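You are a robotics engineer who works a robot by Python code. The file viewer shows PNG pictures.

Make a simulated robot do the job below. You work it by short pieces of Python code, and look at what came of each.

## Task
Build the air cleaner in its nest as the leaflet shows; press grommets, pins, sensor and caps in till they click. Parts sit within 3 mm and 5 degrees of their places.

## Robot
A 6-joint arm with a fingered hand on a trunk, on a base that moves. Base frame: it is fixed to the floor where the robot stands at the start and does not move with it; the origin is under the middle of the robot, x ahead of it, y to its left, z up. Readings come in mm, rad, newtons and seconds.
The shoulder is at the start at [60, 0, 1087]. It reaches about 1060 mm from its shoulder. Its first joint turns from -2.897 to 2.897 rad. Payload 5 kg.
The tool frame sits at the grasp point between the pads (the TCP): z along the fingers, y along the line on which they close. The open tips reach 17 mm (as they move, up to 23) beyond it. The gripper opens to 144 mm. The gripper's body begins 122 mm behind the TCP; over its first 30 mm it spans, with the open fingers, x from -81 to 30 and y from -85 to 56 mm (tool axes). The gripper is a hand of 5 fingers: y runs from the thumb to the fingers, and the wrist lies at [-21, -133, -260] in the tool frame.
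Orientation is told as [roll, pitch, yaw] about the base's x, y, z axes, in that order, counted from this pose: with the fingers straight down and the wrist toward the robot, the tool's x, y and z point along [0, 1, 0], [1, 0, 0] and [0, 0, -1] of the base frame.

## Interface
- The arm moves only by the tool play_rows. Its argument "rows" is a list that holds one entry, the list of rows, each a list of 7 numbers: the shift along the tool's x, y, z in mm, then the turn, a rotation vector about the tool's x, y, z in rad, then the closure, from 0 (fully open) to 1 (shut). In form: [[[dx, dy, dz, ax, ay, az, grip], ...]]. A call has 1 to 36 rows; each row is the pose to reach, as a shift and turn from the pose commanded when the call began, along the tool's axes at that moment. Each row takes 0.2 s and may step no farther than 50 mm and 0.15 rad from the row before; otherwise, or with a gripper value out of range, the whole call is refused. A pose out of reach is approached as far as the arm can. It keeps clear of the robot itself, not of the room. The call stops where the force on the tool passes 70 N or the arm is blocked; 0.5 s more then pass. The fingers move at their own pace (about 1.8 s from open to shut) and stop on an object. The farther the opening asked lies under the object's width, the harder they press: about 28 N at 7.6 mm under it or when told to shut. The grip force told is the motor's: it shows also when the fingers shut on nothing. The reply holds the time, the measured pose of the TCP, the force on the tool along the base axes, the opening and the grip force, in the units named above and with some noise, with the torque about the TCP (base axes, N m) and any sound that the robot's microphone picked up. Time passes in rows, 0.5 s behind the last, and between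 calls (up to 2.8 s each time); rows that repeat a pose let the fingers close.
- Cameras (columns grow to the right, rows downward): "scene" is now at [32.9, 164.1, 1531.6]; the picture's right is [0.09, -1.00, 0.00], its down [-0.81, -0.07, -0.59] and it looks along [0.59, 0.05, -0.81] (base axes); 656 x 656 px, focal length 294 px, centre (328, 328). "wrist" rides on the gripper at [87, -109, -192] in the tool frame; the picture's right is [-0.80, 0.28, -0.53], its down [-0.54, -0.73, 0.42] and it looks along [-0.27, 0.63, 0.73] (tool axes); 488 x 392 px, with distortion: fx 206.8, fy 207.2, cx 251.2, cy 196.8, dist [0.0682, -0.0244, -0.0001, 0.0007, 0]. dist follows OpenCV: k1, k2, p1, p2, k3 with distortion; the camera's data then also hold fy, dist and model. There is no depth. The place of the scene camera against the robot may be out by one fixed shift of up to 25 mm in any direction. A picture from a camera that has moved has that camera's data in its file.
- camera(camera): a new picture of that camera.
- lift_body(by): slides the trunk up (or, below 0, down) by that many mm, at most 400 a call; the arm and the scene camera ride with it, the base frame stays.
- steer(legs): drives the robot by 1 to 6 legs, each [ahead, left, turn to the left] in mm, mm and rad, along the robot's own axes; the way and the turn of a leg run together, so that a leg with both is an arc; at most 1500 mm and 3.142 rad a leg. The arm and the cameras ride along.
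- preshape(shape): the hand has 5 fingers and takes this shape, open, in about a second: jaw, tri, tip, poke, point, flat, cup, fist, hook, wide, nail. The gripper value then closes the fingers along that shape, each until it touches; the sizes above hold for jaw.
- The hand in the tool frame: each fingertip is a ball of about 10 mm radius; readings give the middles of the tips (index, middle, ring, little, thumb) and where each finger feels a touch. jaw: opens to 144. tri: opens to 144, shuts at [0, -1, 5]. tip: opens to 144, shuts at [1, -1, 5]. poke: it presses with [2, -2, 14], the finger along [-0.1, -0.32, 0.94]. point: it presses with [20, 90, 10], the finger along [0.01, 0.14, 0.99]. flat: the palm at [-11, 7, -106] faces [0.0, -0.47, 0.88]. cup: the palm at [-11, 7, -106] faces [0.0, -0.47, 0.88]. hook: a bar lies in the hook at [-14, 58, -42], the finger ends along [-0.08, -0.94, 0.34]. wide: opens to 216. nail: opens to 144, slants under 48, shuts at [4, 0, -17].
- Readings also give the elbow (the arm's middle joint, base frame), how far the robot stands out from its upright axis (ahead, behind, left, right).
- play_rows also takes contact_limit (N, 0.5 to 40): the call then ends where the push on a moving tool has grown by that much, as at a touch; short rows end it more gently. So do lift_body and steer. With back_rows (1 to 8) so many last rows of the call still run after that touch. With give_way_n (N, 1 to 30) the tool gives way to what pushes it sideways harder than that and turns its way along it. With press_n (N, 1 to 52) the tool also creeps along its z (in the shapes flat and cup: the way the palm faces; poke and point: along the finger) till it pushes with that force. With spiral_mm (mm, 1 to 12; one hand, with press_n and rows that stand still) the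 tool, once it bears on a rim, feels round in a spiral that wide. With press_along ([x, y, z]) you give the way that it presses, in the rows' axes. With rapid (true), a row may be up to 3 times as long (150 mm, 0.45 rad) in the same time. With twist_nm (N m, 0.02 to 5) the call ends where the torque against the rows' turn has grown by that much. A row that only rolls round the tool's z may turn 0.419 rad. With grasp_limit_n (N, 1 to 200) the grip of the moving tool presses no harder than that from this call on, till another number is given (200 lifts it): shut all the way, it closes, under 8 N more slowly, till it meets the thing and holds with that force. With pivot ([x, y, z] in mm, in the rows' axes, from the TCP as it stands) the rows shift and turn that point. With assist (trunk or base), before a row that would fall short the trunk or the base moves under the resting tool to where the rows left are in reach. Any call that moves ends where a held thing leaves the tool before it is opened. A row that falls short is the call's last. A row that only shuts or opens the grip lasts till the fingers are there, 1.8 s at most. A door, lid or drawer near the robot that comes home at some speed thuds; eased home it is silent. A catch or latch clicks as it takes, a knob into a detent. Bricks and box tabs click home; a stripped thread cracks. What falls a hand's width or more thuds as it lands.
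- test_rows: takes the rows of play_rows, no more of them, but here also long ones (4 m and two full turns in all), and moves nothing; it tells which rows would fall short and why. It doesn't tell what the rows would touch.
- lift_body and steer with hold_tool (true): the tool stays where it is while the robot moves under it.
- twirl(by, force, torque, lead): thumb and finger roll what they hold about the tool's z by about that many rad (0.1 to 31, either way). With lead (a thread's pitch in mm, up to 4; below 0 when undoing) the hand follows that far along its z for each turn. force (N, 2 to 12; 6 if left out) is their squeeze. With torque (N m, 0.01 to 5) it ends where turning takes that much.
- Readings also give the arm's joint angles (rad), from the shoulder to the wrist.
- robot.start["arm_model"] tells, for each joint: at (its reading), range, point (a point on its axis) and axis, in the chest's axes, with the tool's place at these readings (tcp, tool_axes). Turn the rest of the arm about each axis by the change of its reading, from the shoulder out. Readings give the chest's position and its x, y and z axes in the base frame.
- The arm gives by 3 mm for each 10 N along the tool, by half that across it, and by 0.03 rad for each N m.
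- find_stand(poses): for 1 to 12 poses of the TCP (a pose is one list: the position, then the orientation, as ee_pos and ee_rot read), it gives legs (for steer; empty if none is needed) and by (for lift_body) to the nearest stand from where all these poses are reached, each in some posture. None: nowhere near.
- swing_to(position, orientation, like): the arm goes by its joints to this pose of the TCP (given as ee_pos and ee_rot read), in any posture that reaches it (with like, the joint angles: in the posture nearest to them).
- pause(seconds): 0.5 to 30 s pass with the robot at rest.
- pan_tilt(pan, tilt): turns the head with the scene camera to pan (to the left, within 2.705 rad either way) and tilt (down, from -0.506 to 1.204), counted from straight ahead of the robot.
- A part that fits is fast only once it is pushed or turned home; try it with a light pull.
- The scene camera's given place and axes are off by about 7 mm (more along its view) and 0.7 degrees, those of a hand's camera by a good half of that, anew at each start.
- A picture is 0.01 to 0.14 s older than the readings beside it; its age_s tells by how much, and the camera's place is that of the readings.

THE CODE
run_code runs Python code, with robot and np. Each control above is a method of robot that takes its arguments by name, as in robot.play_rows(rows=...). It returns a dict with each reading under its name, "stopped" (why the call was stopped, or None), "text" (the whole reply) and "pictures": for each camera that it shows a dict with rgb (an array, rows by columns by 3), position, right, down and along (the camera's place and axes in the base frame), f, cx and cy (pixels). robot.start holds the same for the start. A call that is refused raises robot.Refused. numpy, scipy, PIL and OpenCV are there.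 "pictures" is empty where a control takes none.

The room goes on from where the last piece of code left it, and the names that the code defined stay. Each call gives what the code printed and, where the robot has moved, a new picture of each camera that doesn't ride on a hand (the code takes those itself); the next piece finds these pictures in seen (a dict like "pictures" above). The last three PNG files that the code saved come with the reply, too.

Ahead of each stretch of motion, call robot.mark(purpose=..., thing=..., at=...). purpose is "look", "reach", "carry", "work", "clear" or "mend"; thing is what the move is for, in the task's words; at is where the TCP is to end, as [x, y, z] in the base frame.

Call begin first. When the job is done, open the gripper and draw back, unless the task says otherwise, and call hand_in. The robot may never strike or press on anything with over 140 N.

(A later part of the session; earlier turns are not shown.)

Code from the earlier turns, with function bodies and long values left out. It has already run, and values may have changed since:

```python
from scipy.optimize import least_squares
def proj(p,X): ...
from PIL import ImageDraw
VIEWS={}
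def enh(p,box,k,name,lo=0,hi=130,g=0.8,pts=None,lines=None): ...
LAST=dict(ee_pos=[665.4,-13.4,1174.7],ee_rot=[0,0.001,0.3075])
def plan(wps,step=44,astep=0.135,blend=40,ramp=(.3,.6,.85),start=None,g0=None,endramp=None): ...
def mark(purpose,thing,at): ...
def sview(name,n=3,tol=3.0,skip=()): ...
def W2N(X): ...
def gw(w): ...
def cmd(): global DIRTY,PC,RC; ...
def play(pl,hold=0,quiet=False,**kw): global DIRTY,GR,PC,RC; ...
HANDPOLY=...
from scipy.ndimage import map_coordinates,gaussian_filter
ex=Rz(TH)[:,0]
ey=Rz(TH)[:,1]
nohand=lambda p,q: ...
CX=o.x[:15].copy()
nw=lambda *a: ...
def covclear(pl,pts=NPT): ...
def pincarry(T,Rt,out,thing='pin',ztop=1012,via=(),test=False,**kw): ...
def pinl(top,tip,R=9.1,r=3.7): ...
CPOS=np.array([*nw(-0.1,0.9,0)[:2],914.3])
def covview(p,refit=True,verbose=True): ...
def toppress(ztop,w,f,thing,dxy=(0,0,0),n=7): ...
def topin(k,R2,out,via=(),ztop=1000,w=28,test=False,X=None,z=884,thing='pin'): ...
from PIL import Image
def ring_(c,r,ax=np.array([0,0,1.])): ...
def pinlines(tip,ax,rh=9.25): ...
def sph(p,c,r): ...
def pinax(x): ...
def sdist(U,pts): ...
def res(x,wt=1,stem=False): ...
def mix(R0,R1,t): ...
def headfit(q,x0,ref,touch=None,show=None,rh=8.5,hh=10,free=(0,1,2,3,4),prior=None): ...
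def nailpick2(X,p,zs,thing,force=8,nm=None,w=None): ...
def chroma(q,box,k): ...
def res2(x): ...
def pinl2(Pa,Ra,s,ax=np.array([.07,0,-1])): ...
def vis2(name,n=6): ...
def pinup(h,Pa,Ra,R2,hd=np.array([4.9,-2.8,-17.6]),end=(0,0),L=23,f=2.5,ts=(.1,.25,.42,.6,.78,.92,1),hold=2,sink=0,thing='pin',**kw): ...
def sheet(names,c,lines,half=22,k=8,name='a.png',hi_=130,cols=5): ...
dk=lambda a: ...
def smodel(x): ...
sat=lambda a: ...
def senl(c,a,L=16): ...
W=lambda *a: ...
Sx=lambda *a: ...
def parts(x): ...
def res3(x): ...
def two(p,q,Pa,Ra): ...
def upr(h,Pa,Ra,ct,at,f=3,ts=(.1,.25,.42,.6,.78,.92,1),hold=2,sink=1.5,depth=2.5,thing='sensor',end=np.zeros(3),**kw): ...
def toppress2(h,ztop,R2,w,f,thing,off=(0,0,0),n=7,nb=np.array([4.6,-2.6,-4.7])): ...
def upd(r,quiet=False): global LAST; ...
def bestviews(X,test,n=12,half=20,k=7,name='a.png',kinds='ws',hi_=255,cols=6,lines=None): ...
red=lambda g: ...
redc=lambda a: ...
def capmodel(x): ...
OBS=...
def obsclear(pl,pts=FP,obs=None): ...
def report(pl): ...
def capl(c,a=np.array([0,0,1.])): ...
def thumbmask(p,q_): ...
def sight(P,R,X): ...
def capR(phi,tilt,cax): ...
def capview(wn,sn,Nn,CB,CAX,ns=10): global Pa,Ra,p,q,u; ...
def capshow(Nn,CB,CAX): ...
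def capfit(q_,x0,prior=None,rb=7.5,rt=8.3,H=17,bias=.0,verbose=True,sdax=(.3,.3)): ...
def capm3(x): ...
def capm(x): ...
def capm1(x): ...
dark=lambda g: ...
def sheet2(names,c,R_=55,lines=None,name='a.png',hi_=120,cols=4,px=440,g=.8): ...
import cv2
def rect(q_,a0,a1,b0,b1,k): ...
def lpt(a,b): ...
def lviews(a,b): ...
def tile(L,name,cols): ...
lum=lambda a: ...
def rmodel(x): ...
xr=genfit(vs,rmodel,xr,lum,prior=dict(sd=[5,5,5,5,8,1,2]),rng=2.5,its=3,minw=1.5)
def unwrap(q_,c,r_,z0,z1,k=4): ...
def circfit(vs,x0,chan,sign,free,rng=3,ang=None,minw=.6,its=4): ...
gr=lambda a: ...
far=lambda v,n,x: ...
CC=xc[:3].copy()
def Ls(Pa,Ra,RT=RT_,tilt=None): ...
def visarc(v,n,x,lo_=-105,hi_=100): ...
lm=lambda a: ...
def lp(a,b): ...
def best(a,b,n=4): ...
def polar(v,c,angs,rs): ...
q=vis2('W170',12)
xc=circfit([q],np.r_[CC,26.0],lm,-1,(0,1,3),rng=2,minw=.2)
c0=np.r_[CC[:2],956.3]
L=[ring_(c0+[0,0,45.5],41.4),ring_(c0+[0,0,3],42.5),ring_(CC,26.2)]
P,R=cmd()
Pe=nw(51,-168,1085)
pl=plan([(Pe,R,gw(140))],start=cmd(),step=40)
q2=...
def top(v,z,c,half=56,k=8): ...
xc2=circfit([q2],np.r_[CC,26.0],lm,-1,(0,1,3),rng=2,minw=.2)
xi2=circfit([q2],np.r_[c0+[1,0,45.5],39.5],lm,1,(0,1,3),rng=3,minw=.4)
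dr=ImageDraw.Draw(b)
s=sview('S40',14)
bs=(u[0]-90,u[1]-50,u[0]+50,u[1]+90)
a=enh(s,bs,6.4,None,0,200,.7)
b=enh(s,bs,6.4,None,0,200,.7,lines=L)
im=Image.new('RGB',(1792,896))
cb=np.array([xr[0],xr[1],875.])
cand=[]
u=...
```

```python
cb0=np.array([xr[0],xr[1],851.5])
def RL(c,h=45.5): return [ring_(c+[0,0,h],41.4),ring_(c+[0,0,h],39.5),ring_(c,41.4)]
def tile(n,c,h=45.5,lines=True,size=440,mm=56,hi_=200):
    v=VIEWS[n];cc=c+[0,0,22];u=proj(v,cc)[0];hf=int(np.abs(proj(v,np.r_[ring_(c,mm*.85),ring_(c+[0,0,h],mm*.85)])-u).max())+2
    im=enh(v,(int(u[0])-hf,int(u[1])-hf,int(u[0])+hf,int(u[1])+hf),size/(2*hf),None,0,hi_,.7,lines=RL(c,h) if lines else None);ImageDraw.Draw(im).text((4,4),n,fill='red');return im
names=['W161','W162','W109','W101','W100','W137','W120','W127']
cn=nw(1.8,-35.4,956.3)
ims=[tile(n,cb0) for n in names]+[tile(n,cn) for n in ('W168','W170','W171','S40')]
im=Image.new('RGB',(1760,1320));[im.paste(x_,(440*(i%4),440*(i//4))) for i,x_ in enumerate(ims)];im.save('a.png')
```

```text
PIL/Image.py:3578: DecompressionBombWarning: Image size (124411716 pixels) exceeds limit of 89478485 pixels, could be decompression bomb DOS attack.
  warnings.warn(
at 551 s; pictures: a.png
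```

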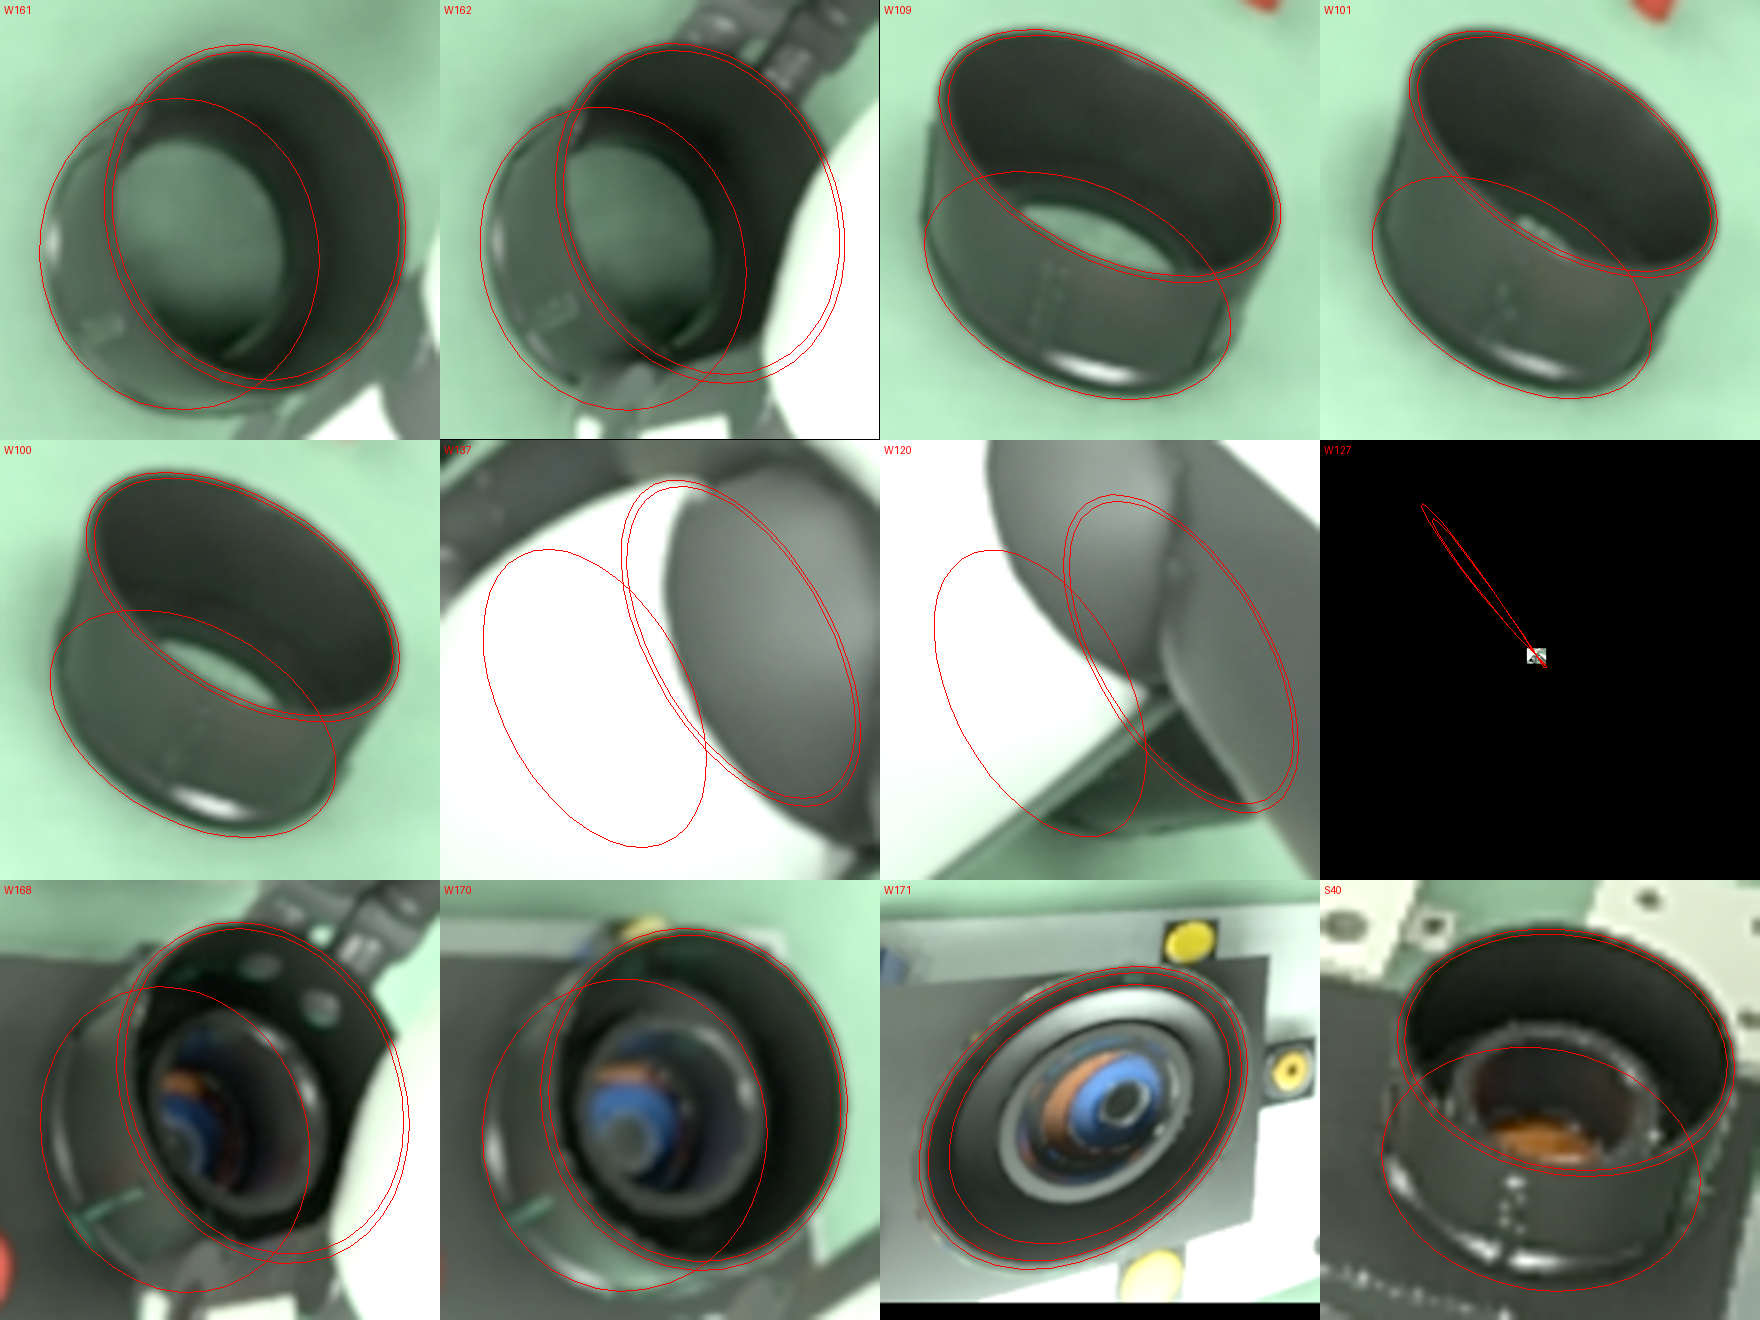

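```python
def edges(v,c,r,sign,angf,rng=2.5,minw=.4):
    A=np.radians(np.arange(0,360,4.));Nn=np.cos(A)[:,None]*ex+np.sin(A)[:,None]*ey;g=gaussian_filter(lm(v['rgb'].astype(float)),.5)
    X=c+r*Nn;U=proj(v,X);U2=proj(v,X+Nn*.5);Tn=np.roll(U,-1,0)-np.roll(U,1,0);O=[]
    for i in range(len(A)):
        if not angf(v,Nn[i],c): continue
        n=np.array([Tn[i,1],-Tn[i,0]]);n/=np.linalg.norm(n);n*=np.sign(n@(U2[i]-U[i]))
        s_=np.arange(-rng,rng+.01,.1);w=sign*np.gradient(map_coordinates(g,[U[i,1]+s_*n[1],U[i,0]+s_*n[0]],order=1))
        if w.max()<minw: continue
        w=np.clip(w-w.max()*.5,0,None);O.append((Nn[i],U[i]+n*(w*s_).sum()/w.sum(),n))
    return [np.array(x) for x in zip(*O)]
def topfit(v,c,ri=39.5,ro=41.4,free=(0,1,3,4),far=(-55,55)):
    x=np.r_[c,ri,ro]
    for it in range(4):
        a=edges(v,x[:3],x[3],1,lambda v,n,c:not visarc(v,n,c,-110,120),minw=.3);b=edges(v,x[:3],x[4],1,lambda v,n,c:visarc(v,n,c,*far),minw=1)
        def f(y):
            z=x.copy();z[list(free)]=y
            return np.r_[((proj(v,z[:3]+z[3]*a[0])-a[1])*a[2]).sum(1),((proj(v,z[:3]+z[4]*b[0])-b[1])*b[2]).sum(1)]/.3
        o=least_squares(f,x[list(free)],loss='cauchy');x[list(free)]=o.x
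    print(W2N(x[:3]),x[3:],len(a[0]),len(b[0]),'med %.2f'%(np.median(abs(o.fun))*.3));return x
for n in ('W161','W109','W101','W100'):
    print(n,end=' ');topfit(VIEWS[n],cb0+[0,0,45.5],39.3,41.3,free=(0,1))
print('W170',end=' ');xa=topfit(q,cn+[0,0,45.5],39.3,41.3,free=(0,1))
dd=cn-q['position'];dd[2]=0;L_=np.linalg.norm(dd);dd/=L_;tn=L_/(q['position'][2]-1001.8)
off=(xa[:3]-xc[:3])-(xi2[:3]-xc2[:3]);off[2]=0
print('excess along view %.2f across %.2f -> dz %.1f'%(off@dd,np.cross(dd,off)[2],off@dd/tn))
xs=circfit([s],np.r_[CC,26.0],lm,-1,(0,1),rng=1.5,minw=.3,ang=lambda v,n,x:visarc(v,n,x,-100,100))
print('S40',end=' ');xa2=topfit(s,cn+[0,0,45.5],39.3,41.3,free=(0,1),far=(-75,75))
dd=cn-s['position'];dd[2]=0;L_=np.linalg.norm(dd);dd/=L_;tn=L_/(s['position'][2]-1001.8)
off=(xa2[:3]-xs[:3])-(xi2[:3]-xc2[:3]);off[2]=0
print('excess along view %.2f across %.2f -> dz %.1f'%(off@dd,np.cross(dd,off)[2],off@dd/tn))
print('cover',W2N(CPOS),CX)
```

```text
W161 [ 351.27 -103.53  897.  ] [39.3 41.3] 30 28 med 0.39
W109 [ 352.12 -103.58  897.  ] [39.3 41.3] 23 28 med 0.10
W101 [ 352.96 -104.31  897.  ] [39.3 41.3] 32 28 med 0.09
W100 [ 352.78 -104.21  897.  ] [39.3 41.3] 32 28 med 0.08
W170 [   0.96  -36.49 1001.8 ] [39.3 41.3] 33 27 med 0.39
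excess along view 1.20 across -0.88 -> dz 2.3
circ [  0.09 -35.56 984.31] r 26.00 n 40 med 0.15
S40 [   3.98  -35.26 1001.8 ] [39.3 41.3] 32 37 med 0.18
excess along view 2.24 across 0.25 -> dz 2.4
cover [ -0.1   0.9 914.3] [675.98 911.05   0.53  41.99   5.03   2.72  34.52  29.41 -71.12 -30.02 -27.33  11.97 -56.87  22.52   5.9 ]
at 551 s; pictures: none, as the robot has not moved
```

```python
cand=[]
cc=np.r_[CC[:2],970]
for k_,v in VIEWS.items():
    if k_[0]!='W' or not k_[1:].isdigit() or not 88<int(k_[1:])<161: continue
    X=cc-v['position']
    if X@v['along']<50: continue
    u=proj(v,cc)[0];h,w=v['rgb'].shape[:2]
    if 25<u[0]<w-25 and 25<u[1]<h-25 and nohand(v,u) and cv2.pointPolygonTest(HANDPOLY,(float(u[0]),float(u[1])),True)<-25:
        cand.append((k_,round(float(np.linalg.norm(X))),round(float(np.degrees(np.arccos(-X[2]/np.linalg.norm(X)))))))
cand.sort(key=lambda c:-np.sin(np.radians(c[2]))/c[1]);print(cand[:16])
ims=[]
for n,_,_ in cand[:12]:
    v=VIEWS[n];u=proj(v,cc)[0];hf=int(np.abs(proj(v,np.r_[ring_(c0,40),ring_(CC,34)])-u).max())+2
    if hf>200: continue
    im=enh(v,(int(u[0])-hf,int(u[1])-hf,int(u[0])+hf,int(u[1])+hf),440/(2*hf),None,0,150,.7,pts=np.r_[ring_(c0,25.8)[::5],ring_(CC,25.8)[::5]]);ImageDraw.Draw(im).text((4,4),n,fill='red');ims.append(im)
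im=Image.new('RGB',(1760,1320));[im.paste(x_,(440*(i%4),440*(i//4))) for i,x_ in enumerate(ims)];im.save('a.png')
```

```text
[('W136', 143, 41), ('W135', 202, 41), ('W113', 251, 54), ('W114', 251, 54), ('W115', 253, 53), ('W107', 167, 31), ('W134', 217, 42), ('W118', 259, 53), ('W106', 169, 31), ('W112', 264, 53), ('W117', 261, 52), ('W116', 262, 52), ('W111', 267, 52), ('W105', 172, 30), ('W133', 227, 41), ('W110', 271, 51)]
at 551 s; pictures: a.png
```

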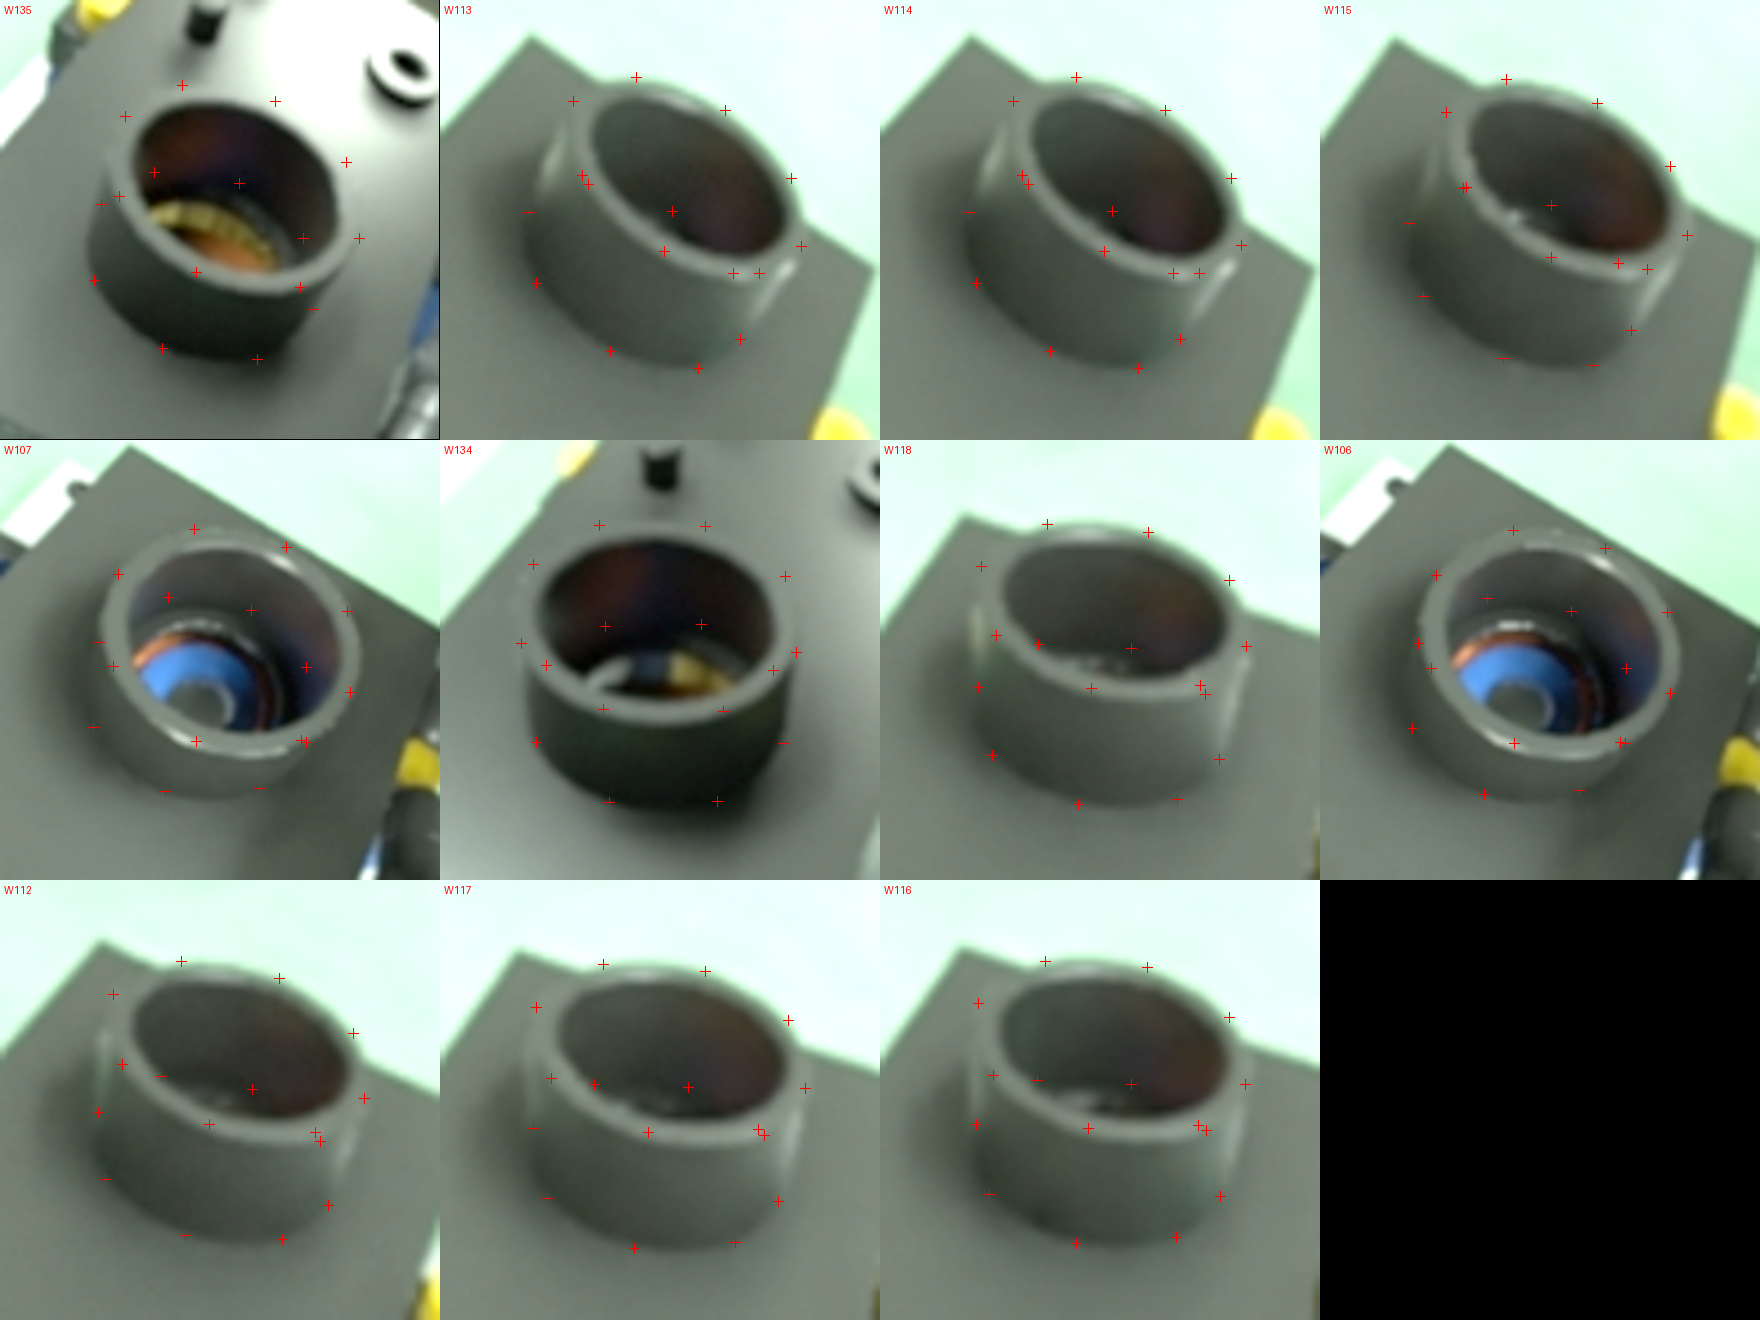

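```python
v0=VIEWS['S38'];v1=VIEWS['S40']
bs=(285,275,445,420)
a=enh(v0,bs,5.5,None,0,230,.8);b=enh(v1,bs,5.5,None,0,230,.8)
im=Image.new('RGB',(1760,a.height));im.paste(a,(0,0));im.paste(b,(880,0));im.save('a.png')
g0=v0['rgb'].astype(np.float32);g1=v1['rgb'].astype(np.float32)
def shift(c,hf=7):
    u=proj(v1,c)[0].round().astype(int);A=g1[u[1]-hf:u[1]+hf+1,u[0]-hf:u[0]+hf+1]
    def f(x):
        B=np.stack([map_coordinates(g0[...,k],np.mgrid[u[1]-hf:u[1]+hf+1,u[0]-hf:u[0]+hf+1]+np.array([x[1],x[0]])[:,None,None],order=3) for k in range(3)],-1);return (B*x[2]-A).ravel()
    return least_squares(f,[0.01,0.01,1.]).x.round(2)
for n,c in dict(sensor=nw(21.4,57.8,975),cap1=nw(-28,71.9,966),cap2=nw(-30.6,31.4,966),pinNL=nw(-62,62,925),pinNR=nw(-62,-62,925),plate=nw(-100,-110,858)).items(): print(n,shift(c))
print(LAST['width'],W2N(np.array(LAST['ee_pos'])))
s0_=VIEWS['S2'];Image.fromarray(np.hstack([s0_['rgb'],v1['rgb']])).save('b.png')
```

```text
sensor [ 0.03 -0.1   0.41]
cap1 [ 0.15 -0.99  0.27]
cap2 [-0.1  -0.09  0.31]
pinNL [-0.03  0.19  1.17]
pinNR [-0.1   0.34  1.25]
plate [-0.01  0.01  1.27]
136.6 [  51.75 -168.   1086.2 ]
at 551 s; pictures: a.png, b.png
```

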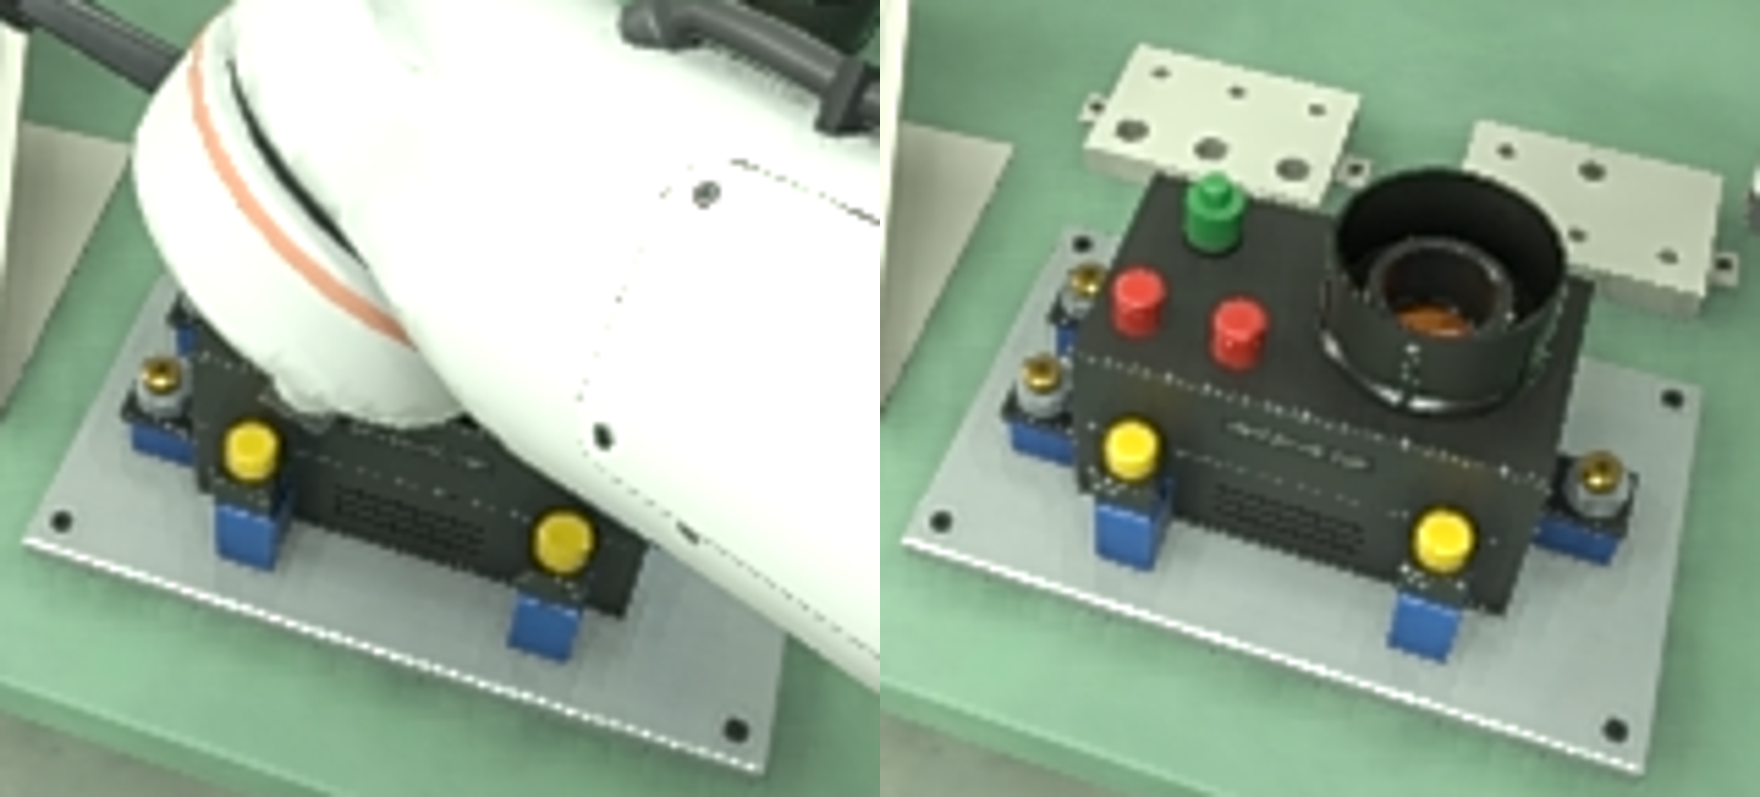

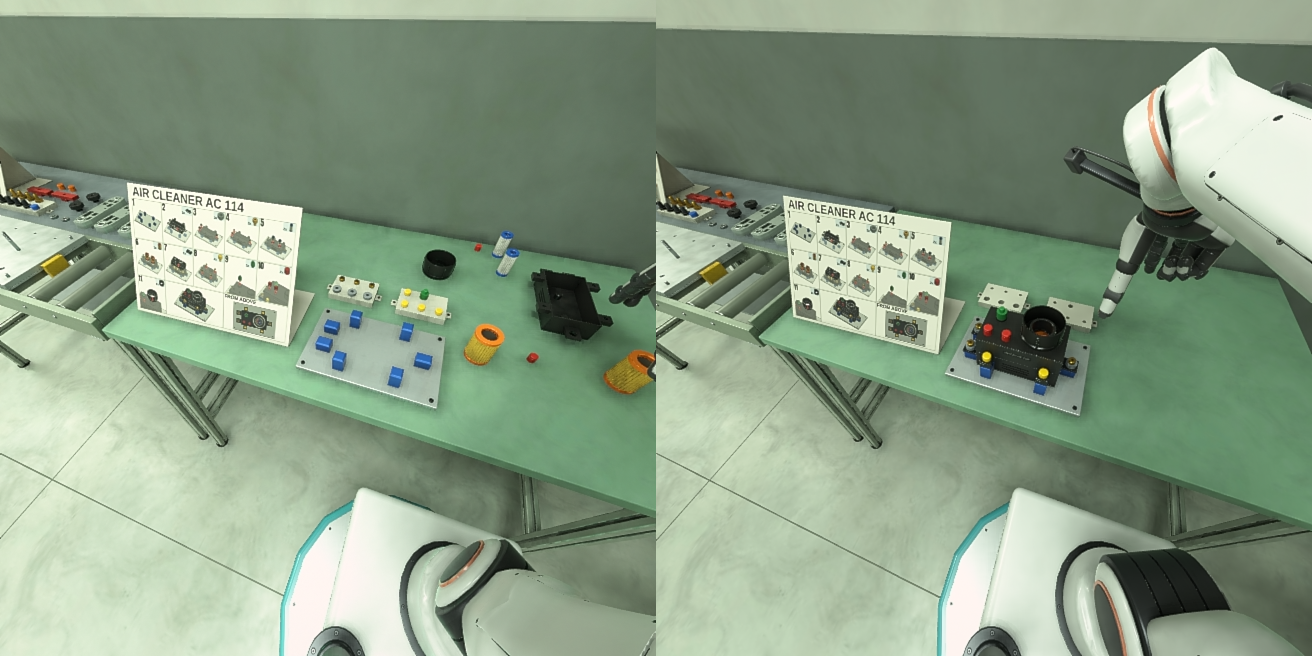

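```python
Ls_=[]
for c_,r_,zt in OBS[:3]:
    Ls_+=[ring_(np.r_[c_[:2],zt],r_ if r_<9 else 5.),ring_(np.r_[c_[:2],956.3 if r_<9 else 959.3],r_)]
ims=[]
for n,hf in (('W168',52),('W170',45),('S40',28)):
    v=VIEWS[n];u=proj(v,nw(-8,52,968))[0].astype(int);ims.append(enh(v,(u[0]-hf,u[1]-hf,u[0]+hf,u[1]+hf),590/(2*hf),None,0,220,.8,lines=Ls_))
im=Image.new('RGB',(1770,590));[im.paste(x_,(590*i,0)) for i,x_ in enumerate(ims)];im.save('a.png')
```

```text
at 551 s; pictures: a.png
```

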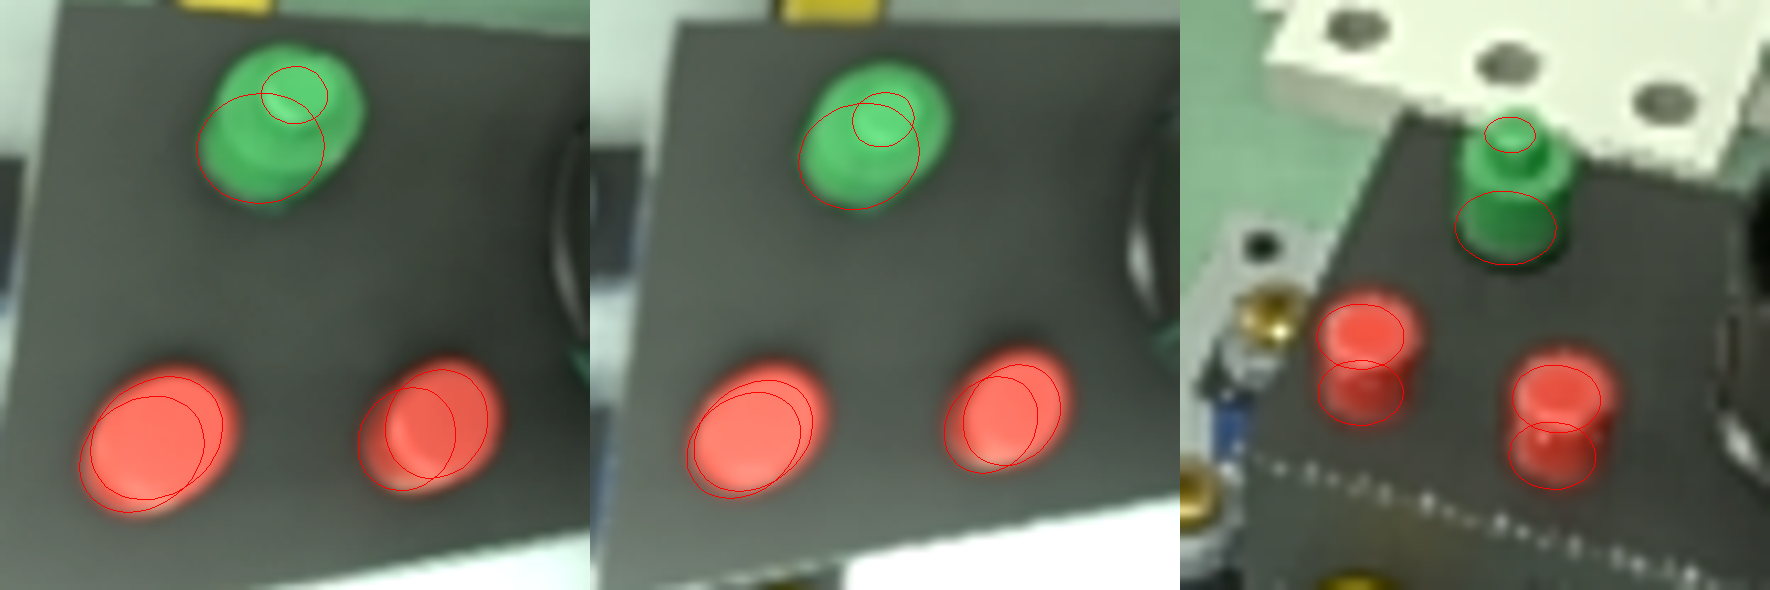

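Request:
hand_in()

```text
Handed in.
```

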